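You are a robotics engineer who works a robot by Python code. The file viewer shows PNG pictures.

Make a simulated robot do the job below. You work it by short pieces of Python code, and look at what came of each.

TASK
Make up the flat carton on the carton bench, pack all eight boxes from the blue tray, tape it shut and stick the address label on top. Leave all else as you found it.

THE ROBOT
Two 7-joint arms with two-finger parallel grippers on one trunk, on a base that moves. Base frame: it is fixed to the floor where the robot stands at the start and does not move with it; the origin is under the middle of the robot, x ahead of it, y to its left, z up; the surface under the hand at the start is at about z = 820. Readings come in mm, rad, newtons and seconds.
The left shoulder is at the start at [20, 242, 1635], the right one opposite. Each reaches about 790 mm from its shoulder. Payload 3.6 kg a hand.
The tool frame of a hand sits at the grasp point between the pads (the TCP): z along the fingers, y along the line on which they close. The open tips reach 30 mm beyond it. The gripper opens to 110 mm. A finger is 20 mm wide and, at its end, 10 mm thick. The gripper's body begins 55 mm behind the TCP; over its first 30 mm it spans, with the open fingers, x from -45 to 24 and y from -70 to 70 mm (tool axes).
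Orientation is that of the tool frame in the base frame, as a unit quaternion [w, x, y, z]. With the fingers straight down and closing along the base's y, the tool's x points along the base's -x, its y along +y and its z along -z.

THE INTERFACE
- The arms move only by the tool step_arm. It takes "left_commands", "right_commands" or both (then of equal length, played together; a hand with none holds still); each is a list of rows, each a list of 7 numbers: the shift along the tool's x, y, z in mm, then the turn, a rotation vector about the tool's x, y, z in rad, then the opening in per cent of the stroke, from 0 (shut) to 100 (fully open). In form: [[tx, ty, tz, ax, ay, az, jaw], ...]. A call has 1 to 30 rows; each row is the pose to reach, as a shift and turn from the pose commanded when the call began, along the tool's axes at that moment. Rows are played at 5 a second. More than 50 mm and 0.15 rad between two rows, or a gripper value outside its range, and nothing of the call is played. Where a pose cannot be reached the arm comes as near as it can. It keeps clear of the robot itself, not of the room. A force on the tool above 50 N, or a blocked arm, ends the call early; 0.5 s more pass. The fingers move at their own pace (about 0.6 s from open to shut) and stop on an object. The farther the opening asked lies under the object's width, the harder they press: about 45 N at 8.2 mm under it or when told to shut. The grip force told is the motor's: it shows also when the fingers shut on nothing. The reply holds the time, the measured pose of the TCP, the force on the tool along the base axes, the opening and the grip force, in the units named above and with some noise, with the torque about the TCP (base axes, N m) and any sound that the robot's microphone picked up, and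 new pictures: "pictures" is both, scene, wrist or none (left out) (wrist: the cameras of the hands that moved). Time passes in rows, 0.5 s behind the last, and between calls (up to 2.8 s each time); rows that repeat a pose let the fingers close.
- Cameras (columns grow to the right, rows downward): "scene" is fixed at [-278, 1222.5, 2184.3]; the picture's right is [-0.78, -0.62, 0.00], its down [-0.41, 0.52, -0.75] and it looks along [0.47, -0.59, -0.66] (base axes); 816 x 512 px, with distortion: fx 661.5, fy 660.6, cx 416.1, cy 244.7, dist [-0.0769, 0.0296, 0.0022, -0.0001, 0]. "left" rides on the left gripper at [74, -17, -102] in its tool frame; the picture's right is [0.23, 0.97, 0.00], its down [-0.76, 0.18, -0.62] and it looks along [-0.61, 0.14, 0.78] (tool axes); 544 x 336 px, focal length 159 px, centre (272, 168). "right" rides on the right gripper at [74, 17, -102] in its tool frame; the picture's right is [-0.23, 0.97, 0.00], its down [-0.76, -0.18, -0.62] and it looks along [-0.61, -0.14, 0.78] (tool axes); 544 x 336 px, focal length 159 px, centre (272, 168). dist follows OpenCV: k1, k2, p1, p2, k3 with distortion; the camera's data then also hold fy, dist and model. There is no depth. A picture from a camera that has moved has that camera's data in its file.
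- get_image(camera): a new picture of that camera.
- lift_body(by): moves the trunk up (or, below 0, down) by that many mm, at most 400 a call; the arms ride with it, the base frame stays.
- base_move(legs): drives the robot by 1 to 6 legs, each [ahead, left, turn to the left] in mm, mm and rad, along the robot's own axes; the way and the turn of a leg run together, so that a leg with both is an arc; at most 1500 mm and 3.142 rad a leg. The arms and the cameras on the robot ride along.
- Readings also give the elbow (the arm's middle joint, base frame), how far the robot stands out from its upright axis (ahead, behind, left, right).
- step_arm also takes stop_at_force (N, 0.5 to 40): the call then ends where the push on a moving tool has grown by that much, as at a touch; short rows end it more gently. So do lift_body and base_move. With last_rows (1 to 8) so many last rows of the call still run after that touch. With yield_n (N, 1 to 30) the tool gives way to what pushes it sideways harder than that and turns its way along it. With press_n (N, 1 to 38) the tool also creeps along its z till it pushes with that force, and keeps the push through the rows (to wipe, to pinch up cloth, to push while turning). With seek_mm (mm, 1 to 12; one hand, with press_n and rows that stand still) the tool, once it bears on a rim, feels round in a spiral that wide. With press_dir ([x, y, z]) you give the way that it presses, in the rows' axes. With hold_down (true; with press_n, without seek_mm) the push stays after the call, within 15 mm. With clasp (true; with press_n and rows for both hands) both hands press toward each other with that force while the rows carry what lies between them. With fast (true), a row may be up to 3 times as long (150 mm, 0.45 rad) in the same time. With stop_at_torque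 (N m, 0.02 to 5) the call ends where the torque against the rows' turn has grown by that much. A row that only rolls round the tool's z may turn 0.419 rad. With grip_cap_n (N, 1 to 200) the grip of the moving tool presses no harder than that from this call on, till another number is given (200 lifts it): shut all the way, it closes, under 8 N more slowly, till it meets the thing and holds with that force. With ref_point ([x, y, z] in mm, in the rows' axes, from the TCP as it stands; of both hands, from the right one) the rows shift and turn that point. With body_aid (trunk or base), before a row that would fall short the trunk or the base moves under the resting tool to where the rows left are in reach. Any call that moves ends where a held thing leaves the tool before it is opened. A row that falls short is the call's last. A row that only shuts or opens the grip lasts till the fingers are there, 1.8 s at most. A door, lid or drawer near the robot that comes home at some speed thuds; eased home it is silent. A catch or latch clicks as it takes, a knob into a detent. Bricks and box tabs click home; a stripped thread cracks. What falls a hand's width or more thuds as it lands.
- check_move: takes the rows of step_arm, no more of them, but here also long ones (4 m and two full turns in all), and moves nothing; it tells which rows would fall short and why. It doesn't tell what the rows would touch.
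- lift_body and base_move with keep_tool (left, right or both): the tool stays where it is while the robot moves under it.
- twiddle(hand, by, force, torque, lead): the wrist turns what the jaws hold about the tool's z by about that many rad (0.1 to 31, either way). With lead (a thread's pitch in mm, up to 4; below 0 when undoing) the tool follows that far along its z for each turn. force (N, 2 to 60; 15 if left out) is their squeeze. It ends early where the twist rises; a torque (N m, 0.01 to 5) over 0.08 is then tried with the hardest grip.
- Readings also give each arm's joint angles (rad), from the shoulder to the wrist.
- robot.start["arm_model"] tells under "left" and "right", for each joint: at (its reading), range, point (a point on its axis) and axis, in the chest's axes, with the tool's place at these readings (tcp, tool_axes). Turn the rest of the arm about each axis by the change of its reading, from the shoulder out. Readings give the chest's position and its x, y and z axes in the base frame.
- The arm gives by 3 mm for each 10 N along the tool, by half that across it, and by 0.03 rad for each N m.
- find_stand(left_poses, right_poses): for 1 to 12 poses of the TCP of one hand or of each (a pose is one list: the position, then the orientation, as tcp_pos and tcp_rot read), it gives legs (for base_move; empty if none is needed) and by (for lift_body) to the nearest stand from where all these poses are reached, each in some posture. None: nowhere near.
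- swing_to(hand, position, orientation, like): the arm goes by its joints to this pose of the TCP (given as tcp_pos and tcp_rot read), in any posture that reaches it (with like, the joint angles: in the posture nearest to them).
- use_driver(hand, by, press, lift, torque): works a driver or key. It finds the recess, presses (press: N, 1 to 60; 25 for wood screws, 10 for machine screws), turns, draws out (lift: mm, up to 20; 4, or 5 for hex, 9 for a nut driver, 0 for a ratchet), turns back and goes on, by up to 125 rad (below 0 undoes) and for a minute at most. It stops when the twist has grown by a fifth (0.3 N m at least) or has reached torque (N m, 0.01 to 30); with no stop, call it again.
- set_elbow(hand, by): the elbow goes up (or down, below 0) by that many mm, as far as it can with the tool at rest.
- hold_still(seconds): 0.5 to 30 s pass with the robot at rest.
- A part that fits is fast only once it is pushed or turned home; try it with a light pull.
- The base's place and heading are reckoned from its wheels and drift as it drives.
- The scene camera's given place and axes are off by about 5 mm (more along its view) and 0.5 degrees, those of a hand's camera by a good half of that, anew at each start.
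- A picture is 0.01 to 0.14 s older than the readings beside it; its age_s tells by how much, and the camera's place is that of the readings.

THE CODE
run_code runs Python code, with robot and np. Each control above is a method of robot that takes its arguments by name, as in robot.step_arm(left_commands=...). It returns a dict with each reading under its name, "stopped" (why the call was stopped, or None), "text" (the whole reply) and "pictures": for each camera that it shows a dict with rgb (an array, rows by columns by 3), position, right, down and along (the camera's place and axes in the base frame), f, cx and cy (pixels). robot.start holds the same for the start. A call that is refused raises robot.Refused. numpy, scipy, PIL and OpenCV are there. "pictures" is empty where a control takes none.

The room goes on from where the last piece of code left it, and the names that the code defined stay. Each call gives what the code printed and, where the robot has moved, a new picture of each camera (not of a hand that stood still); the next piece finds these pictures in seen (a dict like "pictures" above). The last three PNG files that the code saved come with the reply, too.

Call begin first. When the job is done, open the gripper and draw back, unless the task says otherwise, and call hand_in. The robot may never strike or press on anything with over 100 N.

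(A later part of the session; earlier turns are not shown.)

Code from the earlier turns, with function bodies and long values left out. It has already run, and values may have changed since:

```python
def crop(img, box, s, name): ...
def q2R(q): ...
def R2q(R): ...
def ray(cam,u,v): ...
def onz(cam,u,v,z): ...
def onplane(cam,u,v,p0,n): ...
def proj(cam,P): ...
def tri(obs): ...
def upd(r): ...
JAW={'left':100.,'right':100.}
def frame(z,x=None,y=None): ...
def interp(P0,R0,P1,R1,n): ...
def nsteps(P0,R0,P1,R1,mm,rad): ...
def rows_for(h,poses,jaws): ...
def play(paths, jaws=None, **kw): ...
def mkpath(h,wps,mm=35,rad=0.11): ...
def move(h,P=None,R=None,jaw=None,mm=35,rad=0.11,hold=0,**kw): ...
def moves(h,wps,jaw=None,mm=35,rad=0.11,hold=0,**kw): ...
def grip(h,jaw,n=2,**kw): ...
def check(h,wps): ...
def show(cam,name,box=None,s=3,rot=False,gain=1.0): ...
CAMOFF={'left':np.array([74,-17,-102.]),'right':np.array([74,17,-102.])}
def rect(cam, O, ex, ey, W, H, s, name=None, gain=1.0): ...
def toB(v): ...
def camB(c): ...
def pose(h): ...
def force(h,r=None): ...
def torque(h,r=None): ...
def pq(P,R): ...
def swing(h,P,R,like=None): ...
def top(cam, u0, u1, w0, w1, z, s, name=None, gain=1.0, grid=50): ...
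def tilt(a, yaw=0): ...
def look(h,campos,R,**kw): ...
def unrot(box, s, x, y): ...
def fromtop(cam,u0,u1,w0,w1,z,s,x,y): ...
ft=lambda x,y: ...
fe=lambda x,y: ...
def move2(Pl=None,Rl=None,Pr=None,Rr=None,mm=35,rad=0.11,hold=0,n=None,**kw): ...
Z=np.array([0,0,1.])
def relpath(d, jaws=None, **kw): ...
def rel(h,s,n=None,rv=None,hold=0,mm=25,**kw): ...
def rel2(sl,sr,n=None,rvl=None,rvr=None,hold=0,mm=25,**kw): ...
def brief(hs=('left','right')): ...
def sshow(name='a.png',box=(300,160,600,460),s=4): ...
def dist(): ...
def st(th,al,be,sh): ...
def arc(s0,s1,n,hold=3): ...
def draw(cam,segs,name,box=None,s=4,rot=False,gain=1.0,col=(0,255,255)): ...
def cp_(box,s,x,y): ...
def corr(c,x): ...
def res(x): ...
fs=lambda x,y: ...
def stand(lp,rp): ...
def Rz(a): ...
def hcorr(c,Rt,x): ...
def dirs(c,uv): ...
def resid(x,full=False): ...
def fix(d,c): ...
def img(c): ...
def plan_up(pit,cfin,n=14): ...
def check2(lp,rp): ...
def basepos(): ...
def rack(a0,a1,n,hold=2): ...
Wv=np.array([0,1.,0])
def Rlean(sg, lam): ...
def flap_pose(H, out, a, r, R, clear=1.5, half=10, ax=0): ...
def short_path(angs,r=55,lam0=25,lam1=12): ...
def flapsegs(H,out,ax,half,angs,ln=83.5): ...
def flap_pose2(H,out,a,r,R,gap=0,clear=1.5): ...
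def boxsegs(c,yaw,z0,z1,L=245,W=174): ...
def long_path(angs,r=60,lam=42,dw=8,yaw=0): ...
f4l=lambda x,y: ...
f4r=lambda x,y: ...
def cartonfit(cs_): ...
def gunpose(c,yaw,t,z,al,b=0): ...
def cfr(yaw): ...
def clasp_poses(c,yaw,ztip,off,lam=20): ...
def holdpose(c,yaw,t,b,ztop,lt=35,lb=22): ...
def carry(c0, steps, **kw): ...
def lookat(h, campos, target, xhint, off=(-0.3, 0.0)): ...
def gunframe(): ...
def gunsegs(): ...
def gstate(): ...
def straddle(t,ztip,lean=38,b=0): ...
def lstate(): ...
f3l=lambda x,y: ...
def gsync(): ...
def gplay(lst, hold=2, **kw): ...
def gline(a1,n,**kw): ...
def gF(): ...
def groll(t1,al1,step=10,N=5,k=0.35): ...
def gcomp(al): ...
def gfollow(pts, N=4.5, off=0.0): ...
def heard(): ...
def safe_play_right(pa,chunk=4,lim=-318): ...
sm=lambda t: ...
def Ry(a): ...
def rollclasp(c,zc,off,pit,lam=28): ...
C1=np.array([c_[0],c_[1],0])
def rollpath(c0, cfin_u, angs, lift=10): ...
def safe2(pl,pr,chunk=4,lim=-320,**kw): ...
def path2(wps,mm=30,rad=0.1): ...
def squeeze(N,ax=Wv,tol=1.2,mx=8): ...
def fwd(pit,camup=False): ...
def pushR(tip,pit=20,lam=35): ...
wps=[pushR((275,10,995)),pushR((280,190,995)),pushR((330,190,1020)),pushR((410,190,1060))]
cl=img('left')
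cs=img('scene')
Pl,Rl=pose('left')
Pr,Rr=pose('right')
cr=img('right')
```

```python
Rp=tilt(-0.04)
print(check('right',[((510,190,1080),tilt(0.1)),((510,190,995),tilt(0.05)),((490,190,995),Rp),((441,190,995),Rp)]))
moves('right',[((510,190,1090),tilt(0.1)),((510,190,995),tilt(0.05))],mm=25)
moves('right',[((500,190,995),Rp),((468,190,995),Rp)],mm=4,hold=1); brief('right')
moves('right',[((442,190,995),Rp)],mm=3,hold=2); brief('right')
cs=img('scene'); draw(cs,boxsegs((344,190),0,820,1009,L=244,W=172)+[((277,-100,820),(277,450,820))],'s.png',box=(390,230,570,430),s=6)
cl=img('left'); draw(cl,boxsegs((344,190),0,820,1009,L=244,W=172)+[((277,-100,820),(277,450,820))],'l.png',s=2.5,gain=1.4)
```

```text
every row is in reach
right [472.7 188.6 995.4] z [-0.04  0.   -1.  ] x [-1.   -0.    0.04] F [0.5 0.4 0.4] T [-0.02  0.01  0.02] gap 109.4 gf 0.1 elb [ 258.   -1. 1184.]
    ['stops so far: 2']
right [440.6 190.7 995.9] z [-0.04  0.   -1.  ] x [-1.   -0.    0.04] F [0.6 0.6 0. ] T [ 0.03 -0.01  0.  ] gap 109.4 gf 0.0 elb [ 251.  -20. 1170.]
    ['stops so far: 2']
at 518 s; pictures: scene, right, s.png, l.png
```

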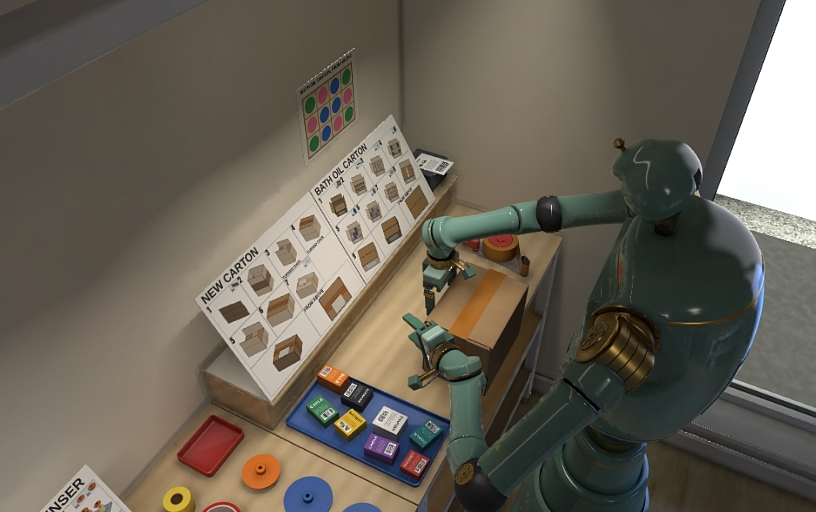

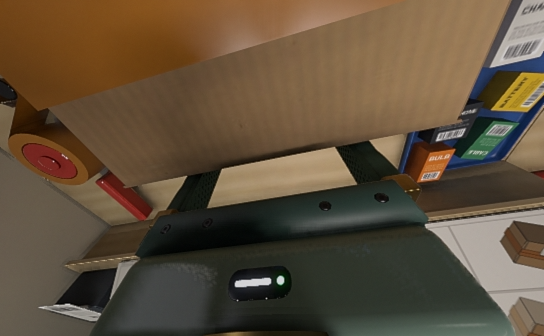

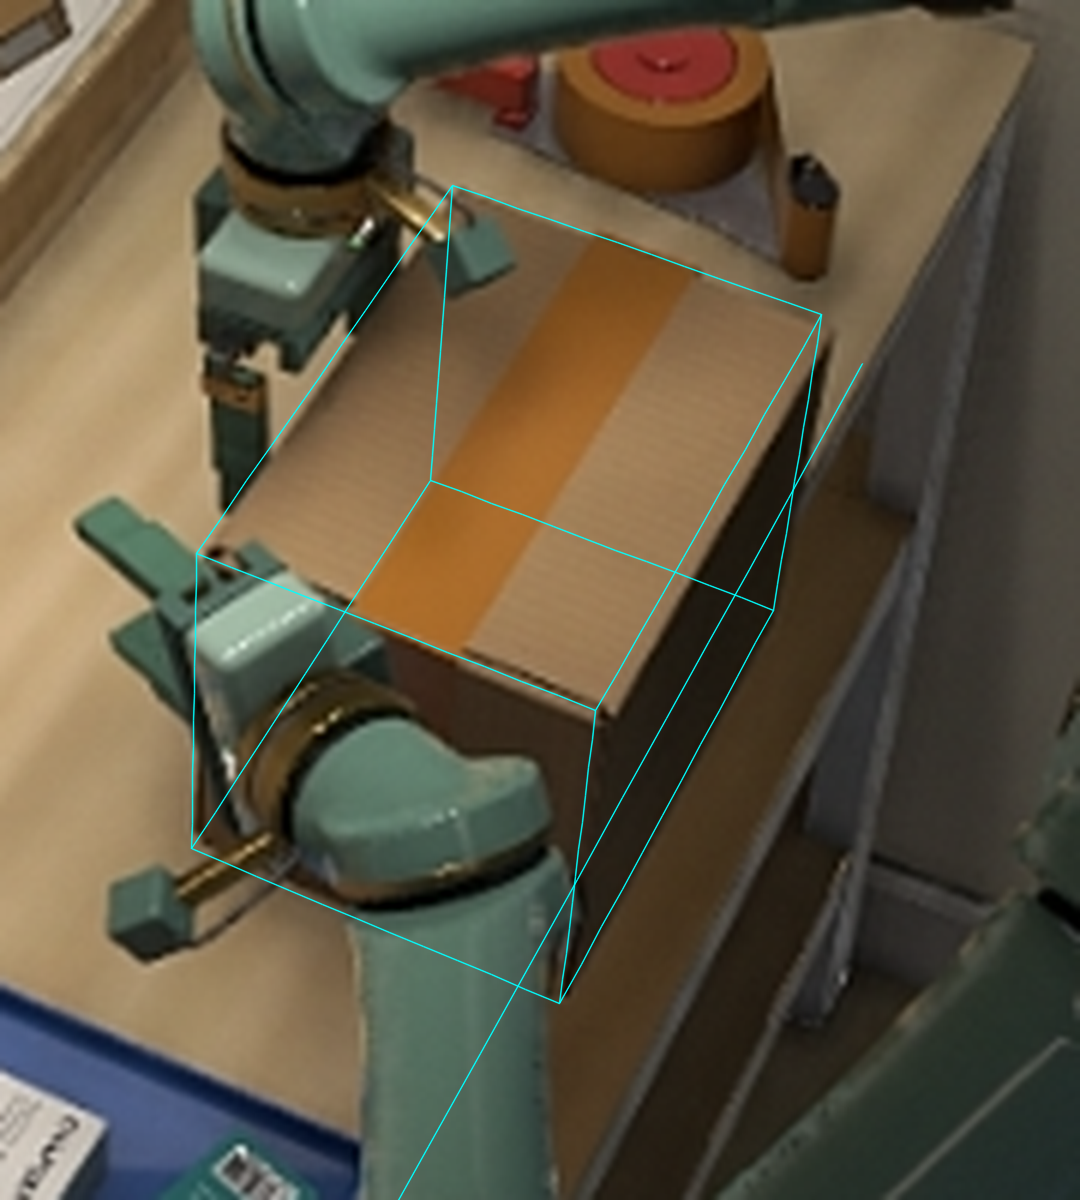

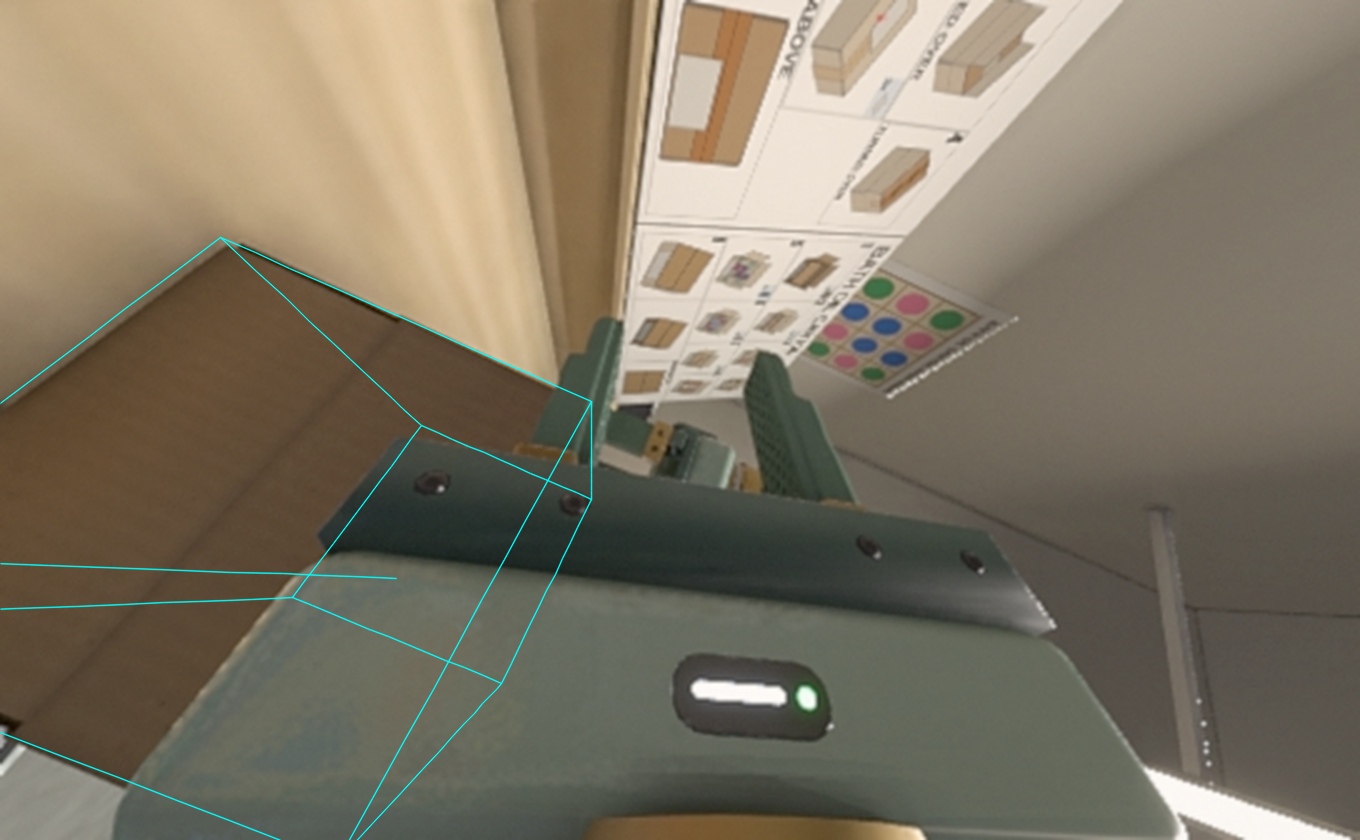

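```python
moves('right',[((455,190,997),Rp),((460,190,1090),tilt(0.1))],mm=25)
r=upd(robot.base_move(legs=[[-125,0,0]])); print(basepos())
JAW['right']=2; JAW['left']=30
Pl,Rl=pose('left'); Pr,Rr=pose('right')
def liftR(tip,pit=0,lam=35): return pushR(tip,pit,lam)
wr=[((215,120,1090),pushR((0,0,0),60,20)[1]),pushR((215,150,980),25,35),liftR((235,185,880))]
wl=[((240,400,1030),Rl),((200,360,990),fwd(25)),((200,330,930),fwd(10))]
print(check2(wl,wr))
r=upd(robot.lift_body(by=-70,keep_tool='both')); print(basepos()); brief()
print(check2(wl+[((215,311,882),fwd(0))]*2+[((328,311,882),fwd(0))],wr+[liftR((235,190,798)),liftR((264,190,798)),liftR((288,190,895))]))
```

```text
(array([-183.7,  244.3]), -0.002, array([-163.,  245., 1329.]))
every row is in reach
(array([-183.7,  244.3]), -0.002, array([-150.,  244., 1262.]))
left [ 289.4  378.1 1047.8] z [ 0.85 -0.47 -0.23] x [ 0.46  0.88 -0.12] F [-0.3  0.4 -0.7] T [ 0.01 -0.    0.  ] gap 49.0 gf 0.0 elb [   6.  730. 1113.]
right [ 331.5  188.2 1089.8] z [ 0.1  -0.01 -0.99] x [-0.99 -0.   -0.1 ] F [ 0.2 -0.1  0.2] T [ 0.04 -0.03  0.01] gap 109.4 gf 0.0 elb [ 172.  -51. 1194.]
    ['stops so far: 2']
right hand would fall short: row 2 (row 2: joint 4 at its end (1 is at the shoulder); short by 77.0 mm and 0.541 rad; another posture of the arm reaches the last pose; with body_aid the robot looks for a place from which the rows are in reach)
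at 523 s; pictures: scene, right, left
```

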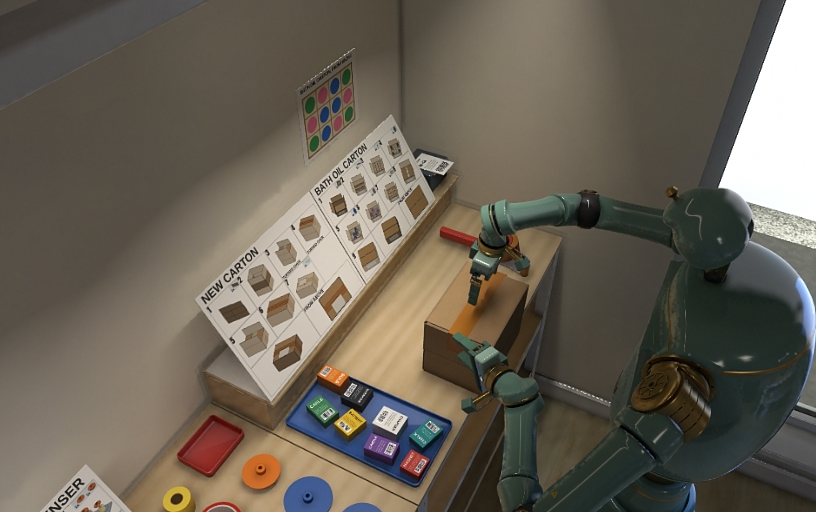

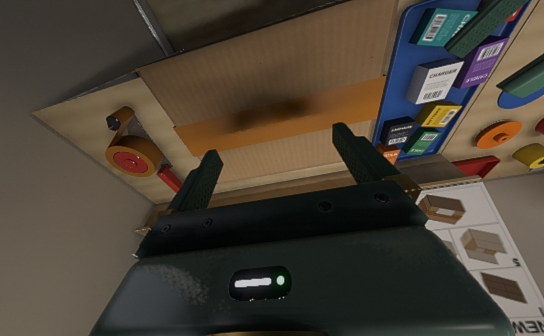

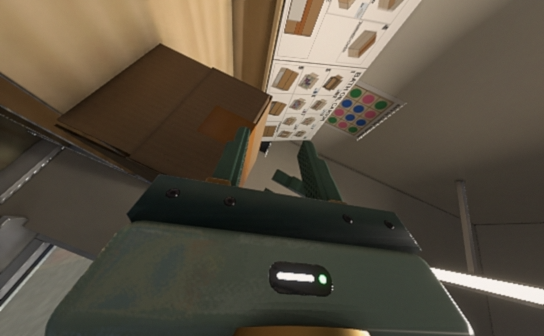

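```python
def handpts(h,P,R,gap=0):
    pts=[]
    for sx in (-10,10):
        for sg in (-1,1):
            for y,z in ((0,30),(10,30),(10,8),(16,5),(20,-30),(22,-55),(0,-55),(0,0)):
                pts.append((sx,sg*(gap/2+y),z))
    for x in (-45,-10,24):
        for y in (-70,-35,0,35,70):
            for z in (-55,-70,-85,-105): pts.append((x,y,z))
    for q in np.linspace(0,2*np.pi,8,endpoint=False):
        for z in (-130,-190,-230): pts.append((48*np.cos(q),48*np.sin(q),z))
    cy=CAMOFF[h][1]
    for x in (65,110):
        for y in (cy-20,cy+20):
            for z in (-90,-135): pts.append((x,y,z))
    return P+np.array(pts,float)@R.T
def boxdist(pts,lo,hi):
    lo=np.array(lo,float);hi=np.array(hi,float)
    d=np.maximum(lo-pts,pts-hi); return (np.linalg.norm(np.maximum(d,0),axis=1)+np.minimum(d.max(1),0)).min()
wr=[((215,130,1085),pushR((0,0,0),65,20)[1]),pushR((215,150,970),58,28),pushR((225,170,870),28,35),liftR((232,190,798))]
wl=[((240,400,1030),Rl),((210,370,990),fwd(40)),((205,340,940),fwd(20)),((200,311,895),fwd(5))]
print(check2(wl+[((215,311,882),fwd(0)),((328,311,882),fwd(0))],wr+[liftR((264,190,798)),liftR((288,190,895))]))
pl,pr=path2([{'left':(np.array(a[0],float),a[1]),'right':(np.array(b[0],float),b[1])} for a,b in zip(wl,wr)])
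for h,pa in (('left',pl),('right',pr)):
    print(h,'carton',min(boxdist(handpts(h,P,R,30),(252,66,815),(432,314,1012)) for P,R in pa).round(1),'bench',min(boxdist(handpts(h,P,R,30),(277,-375,600),(900,900,820)) for P,R in pa).round(1))
print(min(np.linalg.norm(handpts('left',*a,30)[:,None]-handpts('right',*b)[None],axis=2).min() for a,b in zip(pl,pr)))
```

```text
every row is in reach
left carton 15.4 bench 78.7
right carton 8.5 bench 39.3
63.72269076321295
at 523 s; pictures: scene
```

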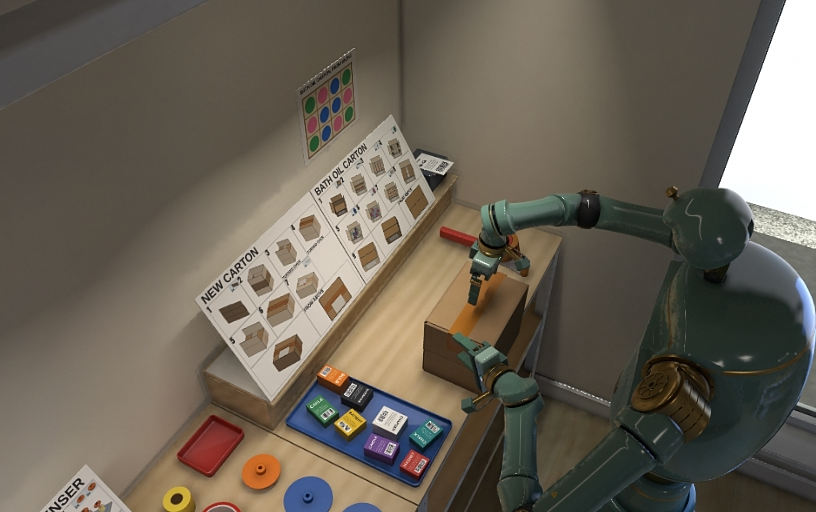

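```python
wr=[((207,130,1085),pushR((0,0,0),65,20)[1]),pushR((208,150,970),58,28),pushR((220,170,870),28,35),liftR((232,190,798))]
print(check2(wl,wr))
pl,pr=path2([{'left':(np.array(a[0],float),a[1]),'right':(np.array(b[0],float),b[1])} for a,b in zip(wl,wr)])
ok=safe2(pl,pr,chunk=6); brief()
cl=img('left'); cr=img('right')
sg=boxsegs((343,190),0,820,1009,L=244,W=172)+[((277,-100,820),(277,450,820))]
draw(cl,sg,'l.png',s=2.5,gain=1.5); draw(cr,sg,'r.png',s=2.5,gain=1.5)
```

```text
every row is in reach
left [199.8 311.  895.2] z [ 1.   -0.   -0.09] x [-0.09  0.   -1.  ] F [ 0.3 -0.1  0.4] T [ 0.    0.01 -0.01] gap 33.2 gf 0.0 elb [-119.  566.  957.]
right [207.  172.6 795. ] z [0.82 0.57 0.  ] x [ 0.57 -0.82 -0.01] F [ 0.2  0.1 -0.3] T [-0.01  0.03  0.  ] gap 3.0 gf 0.0 elb [-151.  -69.  952.]
    ['stops so far: 2']
at 536 s; pictures: scene, right, left, l.png, r.png
```

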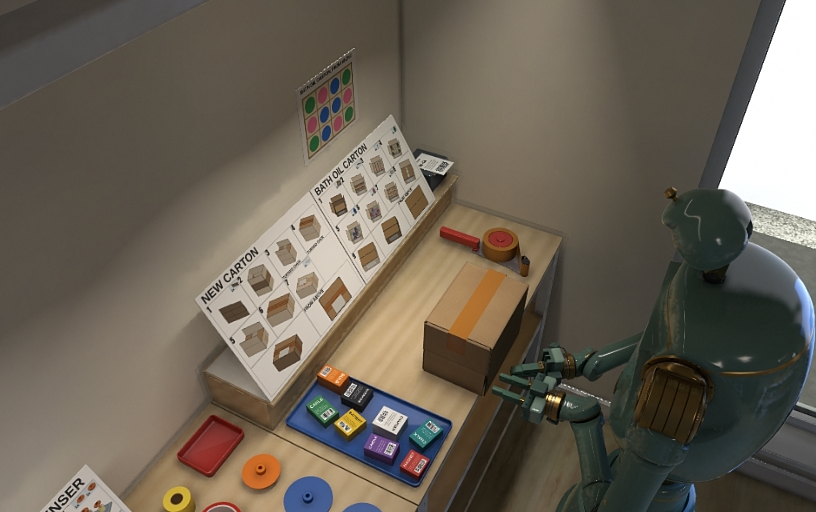

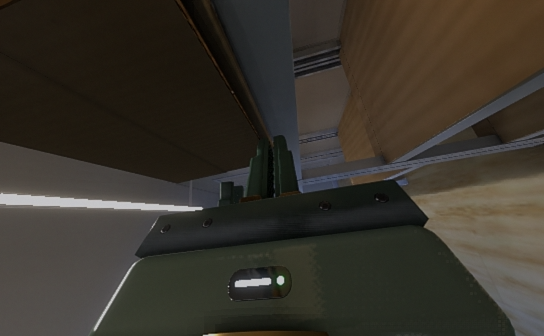

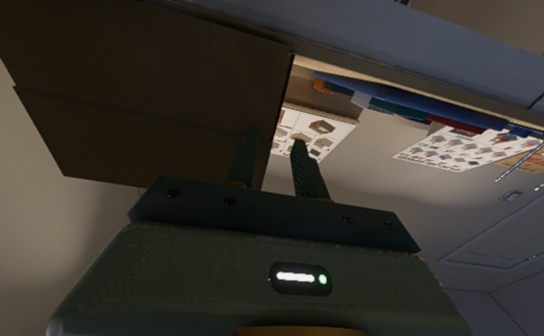

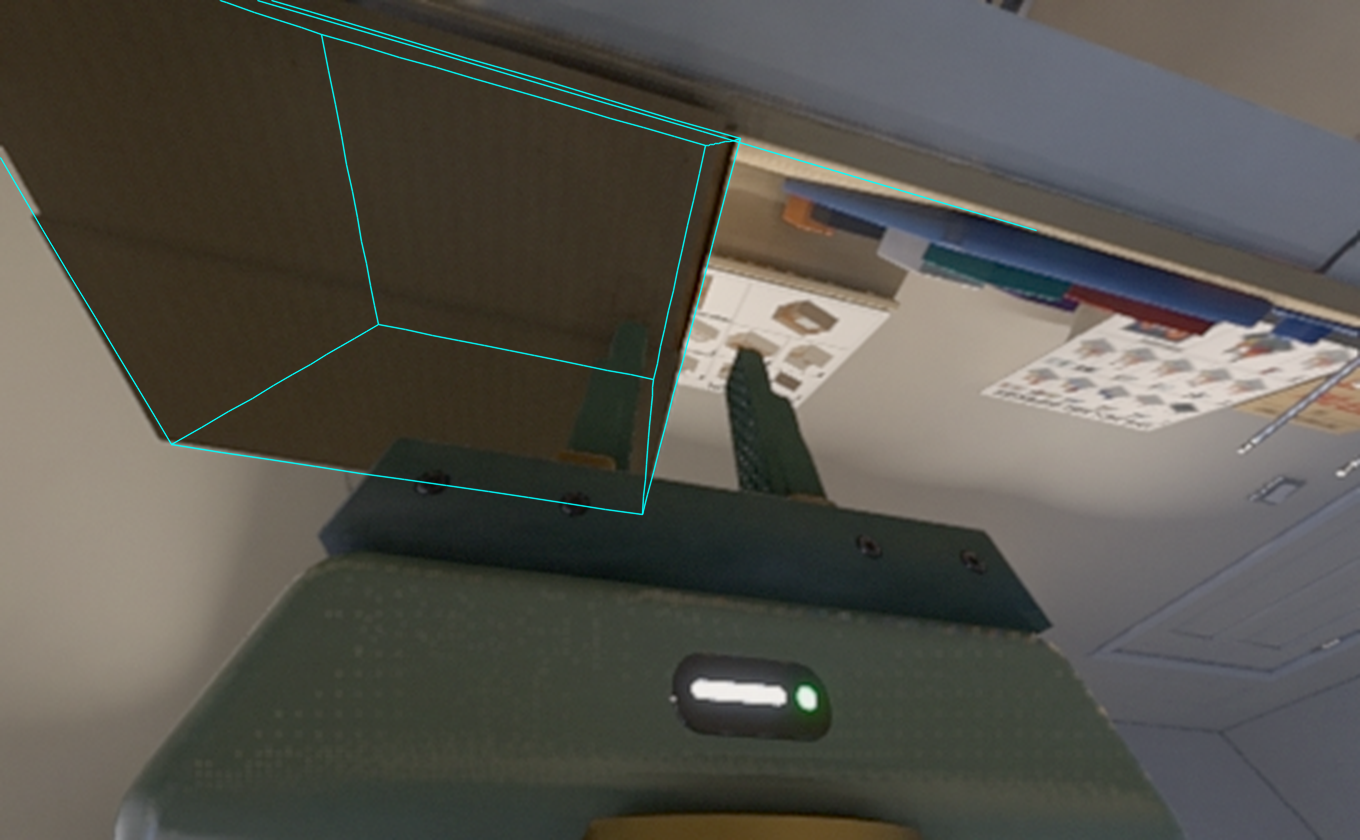

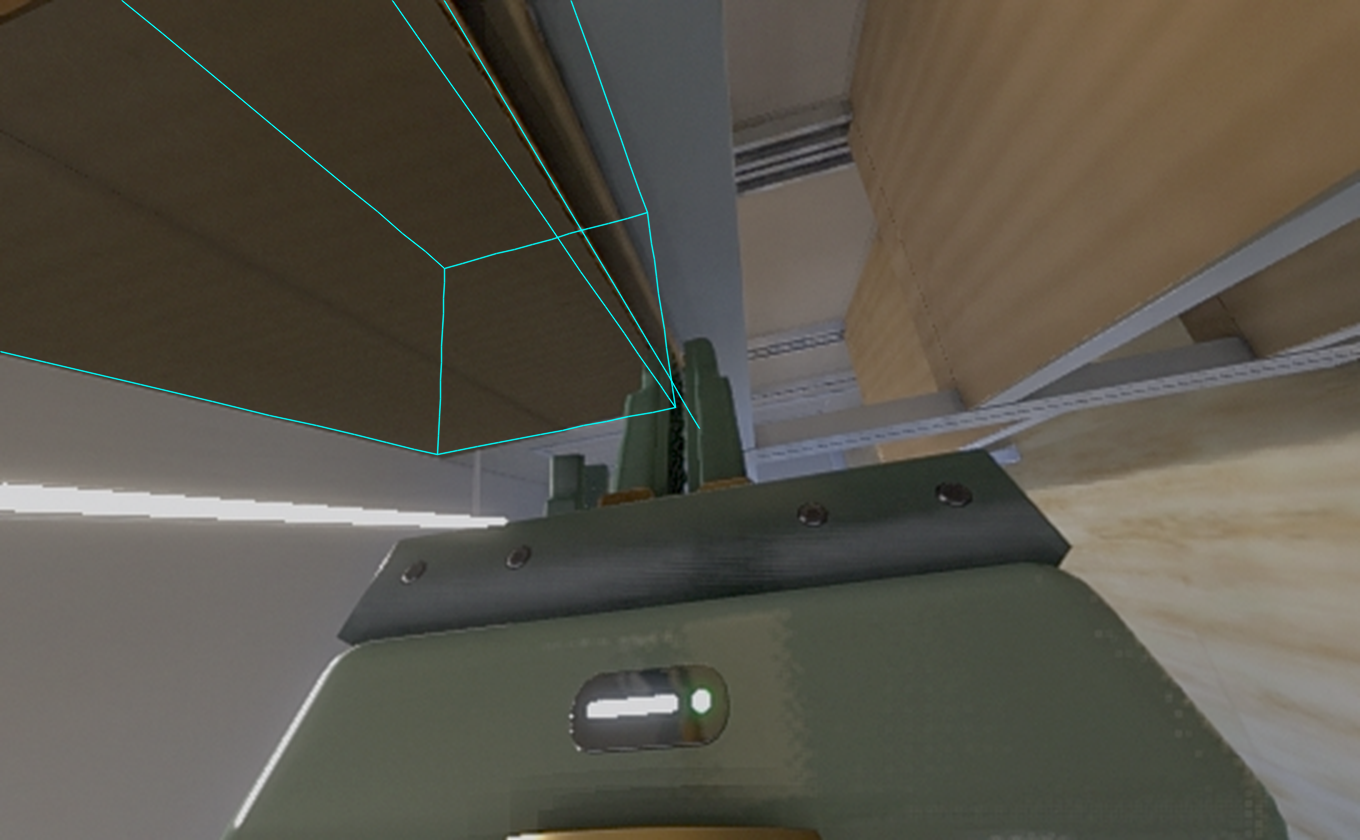

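```python
show(cl,'l.png',(250,20,330,100),12,gain=2.0); show(cr,'r.png',(170,0,300,180),7,gain=2.0)
cs=img('scene'); show(cs,'s.png',(410,300,510,410),10,gain=1.3)
```

```text
at 536 s; pictures: l.png, r.png, s.png
```

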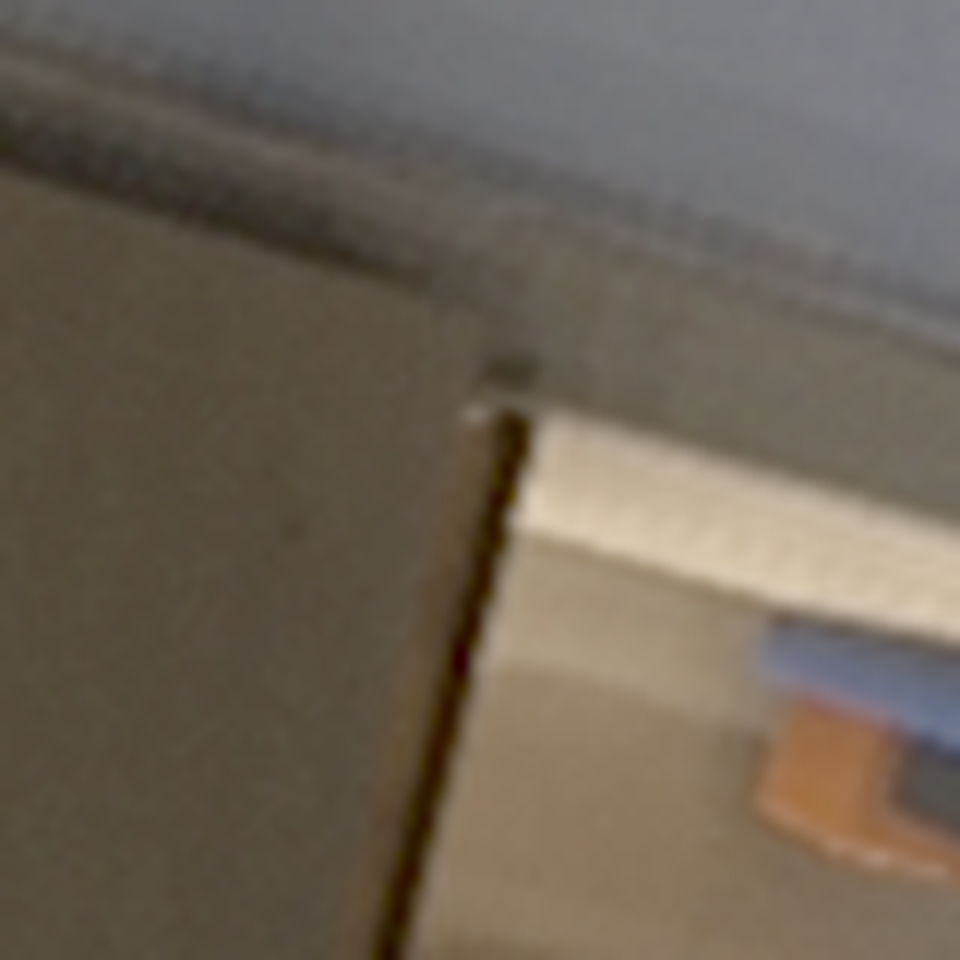

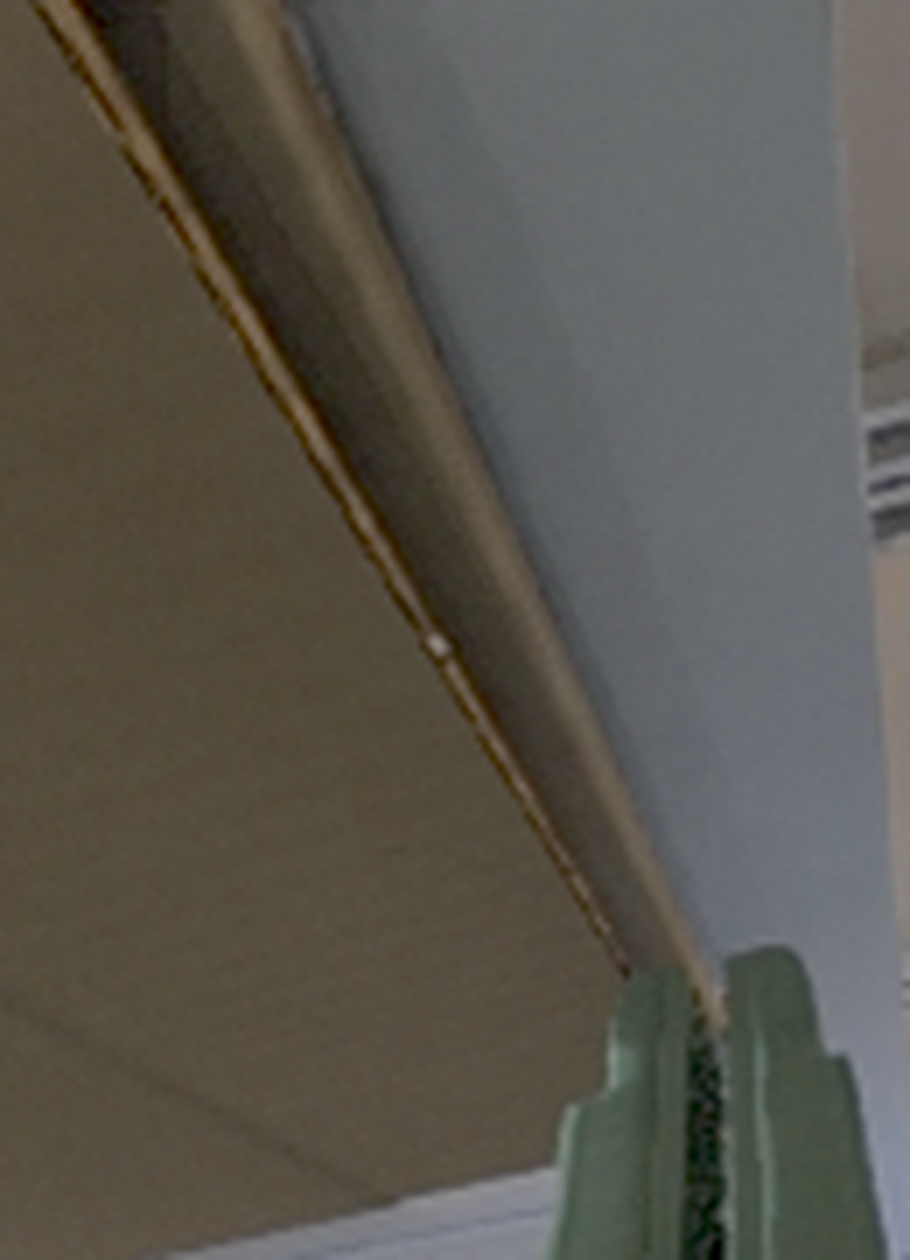

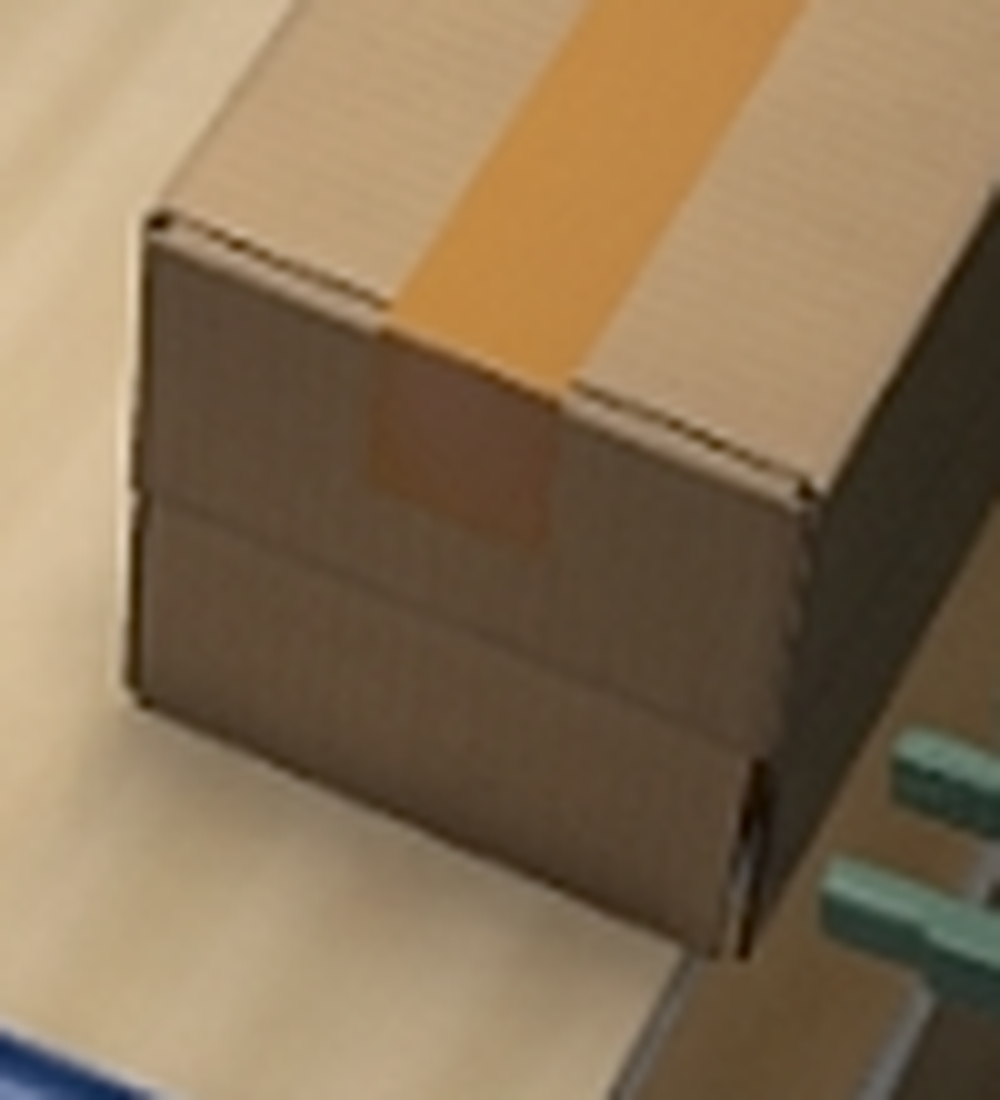

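```python
bs=(410,300,510,410); bl=(250,20,330,100); br=(170,0,300,180)
print('flap corner',tri([(cs,*cp_(bs,10,748,958)),(cl,*cp_(bl,12,492,312))]))
print('far corner',onz(cs,*cp_(bs,10,128,692),820))
print('bench edge',onz(cs,*cp_(bs,10,680,952),820),onz(cs,*cp_(bs,10,610,1085),820))
for z in (813,815,817):
    print(z,onz(cr,*cp_(br,7,35,0),z),onz(cr,*cp_(br,7,430,650),z))
print('top near',onz(cs,*cp_(bs,10,822,492),1002),'top far',onz(cs,*cp_(bs,10,150,215),1008))
```

```text
flap corner (array([257.106, 304.763, 815.597]), [1.4, 1.4])
far corner [431.388 304.555 820.   ]
bench edge [272.26  312.384 820.   ] [271.463 356.555 820.   ]
813 [256.121  86.621 813.   ] [255.847 139.646 813.   ]
815 [261.22   88.673 815.   ] [260.93  144.721 815.   ]
817 [266.318  90.725 817.   ] [266.013 149.795 817.   ]
top near [ 252.981  305.455 1002.   ] top far [ 426.697  306.72  1008.   ]
at 536 s; pictures: none, as the robot has not moved
```

```python
r=moves('right',[liftR((262,189,797))],mm=5,hold=1,stop_at_force=2.5); brief('right')
P,R=pose('right'); tipu=(P+30*R[:,2])[0]; print('tip',P+30*R[:,2])
def lift_wp(th):
    t=np.radians(th); return liftR((max(262,431-171*np.cos(t)+(6 if th>11 else 0)),189,820+171*np.sin(t)-11.5))
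wps=[liftR((262,189,810)),liftR((262,189,841)),lift_wp(14),lift_wp(18)]
r=moves('right',wps,mm=4,hold=2); brief('right')
def tiltsegs(E,th,w0=188.5,L=244,W=172,H=189,zE=820):
    t=np.radians(th); a=np.array([-np.cos(t),0,np.sin(t)]); b=np.array([np.sin(t),0,np.cos(t)]); s=[]
    pts=lambda w:[np.array([E,w,zE])+a*x+b*y for x,y in ((0,0),(W,0),(W,H),(0,H))]
    A=pts(w0+L/2);B=pts(w0-L/2)
    for i in range(4): s+=[(A[i],A[(i+1)%4]),(B[i],B[(i+1)%4]),(A[i],B[i])]
    return s
cs=img('scene'); draw(cs,tiltsegs(431,18),'s.png',box=(390,230,570,430),s=6,gain=1.3)
cl=img('left'); draw(cl,tiltsegs(431,18),'l.png',s=2.5,gain=1.8)
```

```text
right [237.6 173.3 798.8] z [ 0.82  0.57 -0.  ] x [ 0.57 -0.82 -0.  ] F [-0.2  0.  -0.2] T [-0.04  0.01  0.04] gap 3.0 gf 0.0 elb [-127.  -64.  954.]
    ['stops so far: 2']
tip [262.125 190.466 798.705]
right [248.1 169.7 860.5] z [0.82 0.57 0.  ] x [ 0.57 -0.82 -0.  ] F [-0.7 -0.3 -1.3] T [ 0.03 -0.01  0.02] gap 3.0 gf 0.0 elb [-139.  -86.  959.]
    ['stops so far: 2']
at 542 s; pictures: scene, right, s.png, l.png
```

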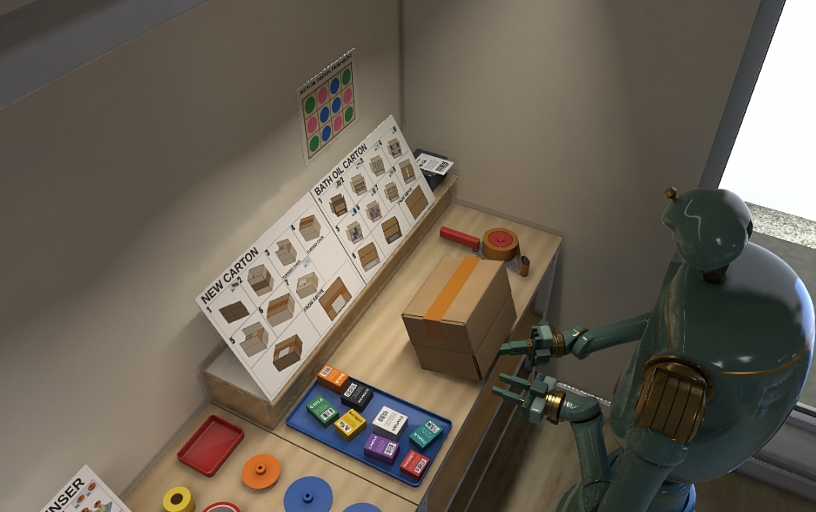

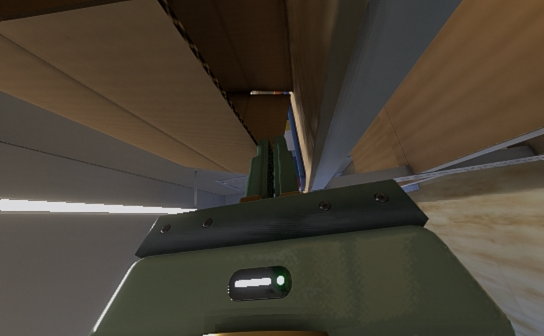

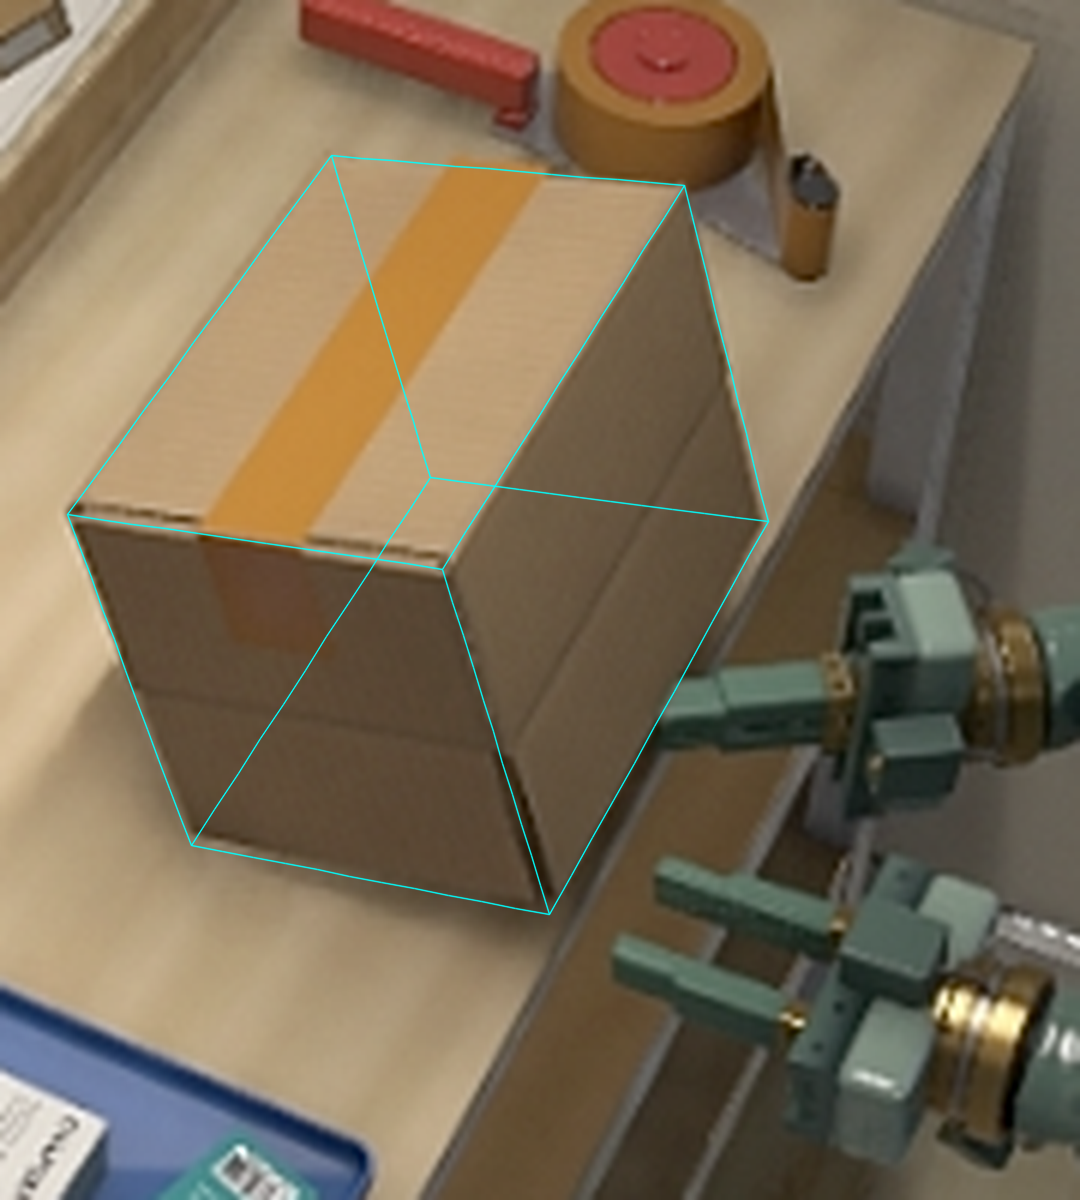

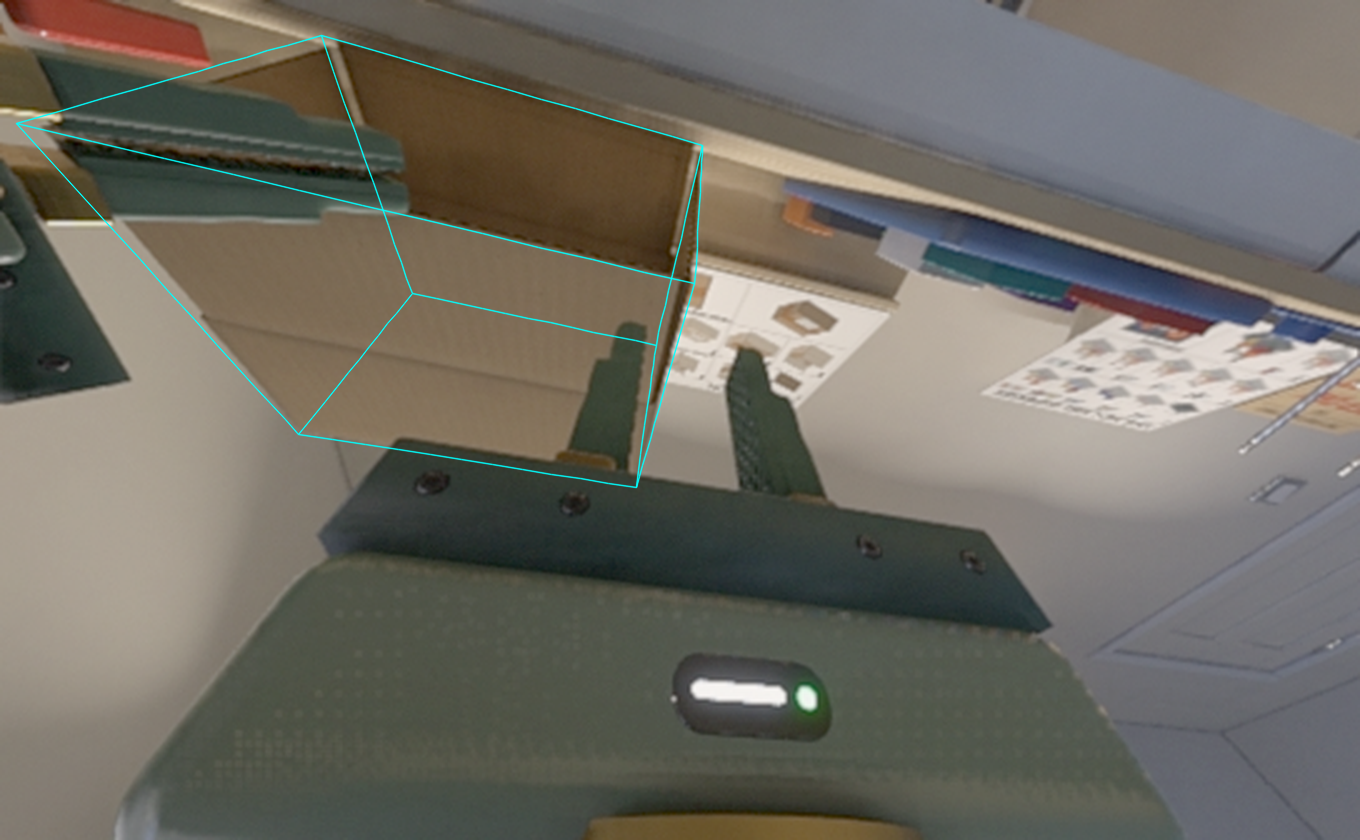

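```python
def lift_wp(th):
    t=np.radians(th); return liftR((431-171*np.cos(t)+8,189,820+171*np.sin(t)-11.5))
r=moves('right',[lift_wp(22),lift_wp(26),lift_wp(29)],mm=3,hold=2)
r=moves('left',[((225,310,881),fwd(0))],mm=12,hold=1); brief()
cl=img('left'); draw(cl,tiltsegs(431,29),'l.png',box=(100,0,400,220),s=4,gain=1.8)
cs=img('scene'); draw(cs,tiltsegs(431,29),'s.png',box=(390,230,570,430),s=6,gain=1.3)
```

```text
left [224.5 308.1 881.4] z [1.   0.01 0.  ] x [ 0.  0. -1.] F [-0.4  0.2  0.2] T [-0.   -0.02  0.01] gap 33.2 gf 0.1 elb [-101.  555.  952.]
right [266.2 171.7 890.9] z [0.82 0.58 0.  ] x [ 0.58 -0.82  0.  ] F [-0.1  0.3  1.3] T [-0.03  0.01  0.01] gap 3.0 gf 0.0 elb [-128.  -88.  961.]
    ['stops so far: 2']
at 546 s; pictures: scene, right, left, l.png, s.png
```

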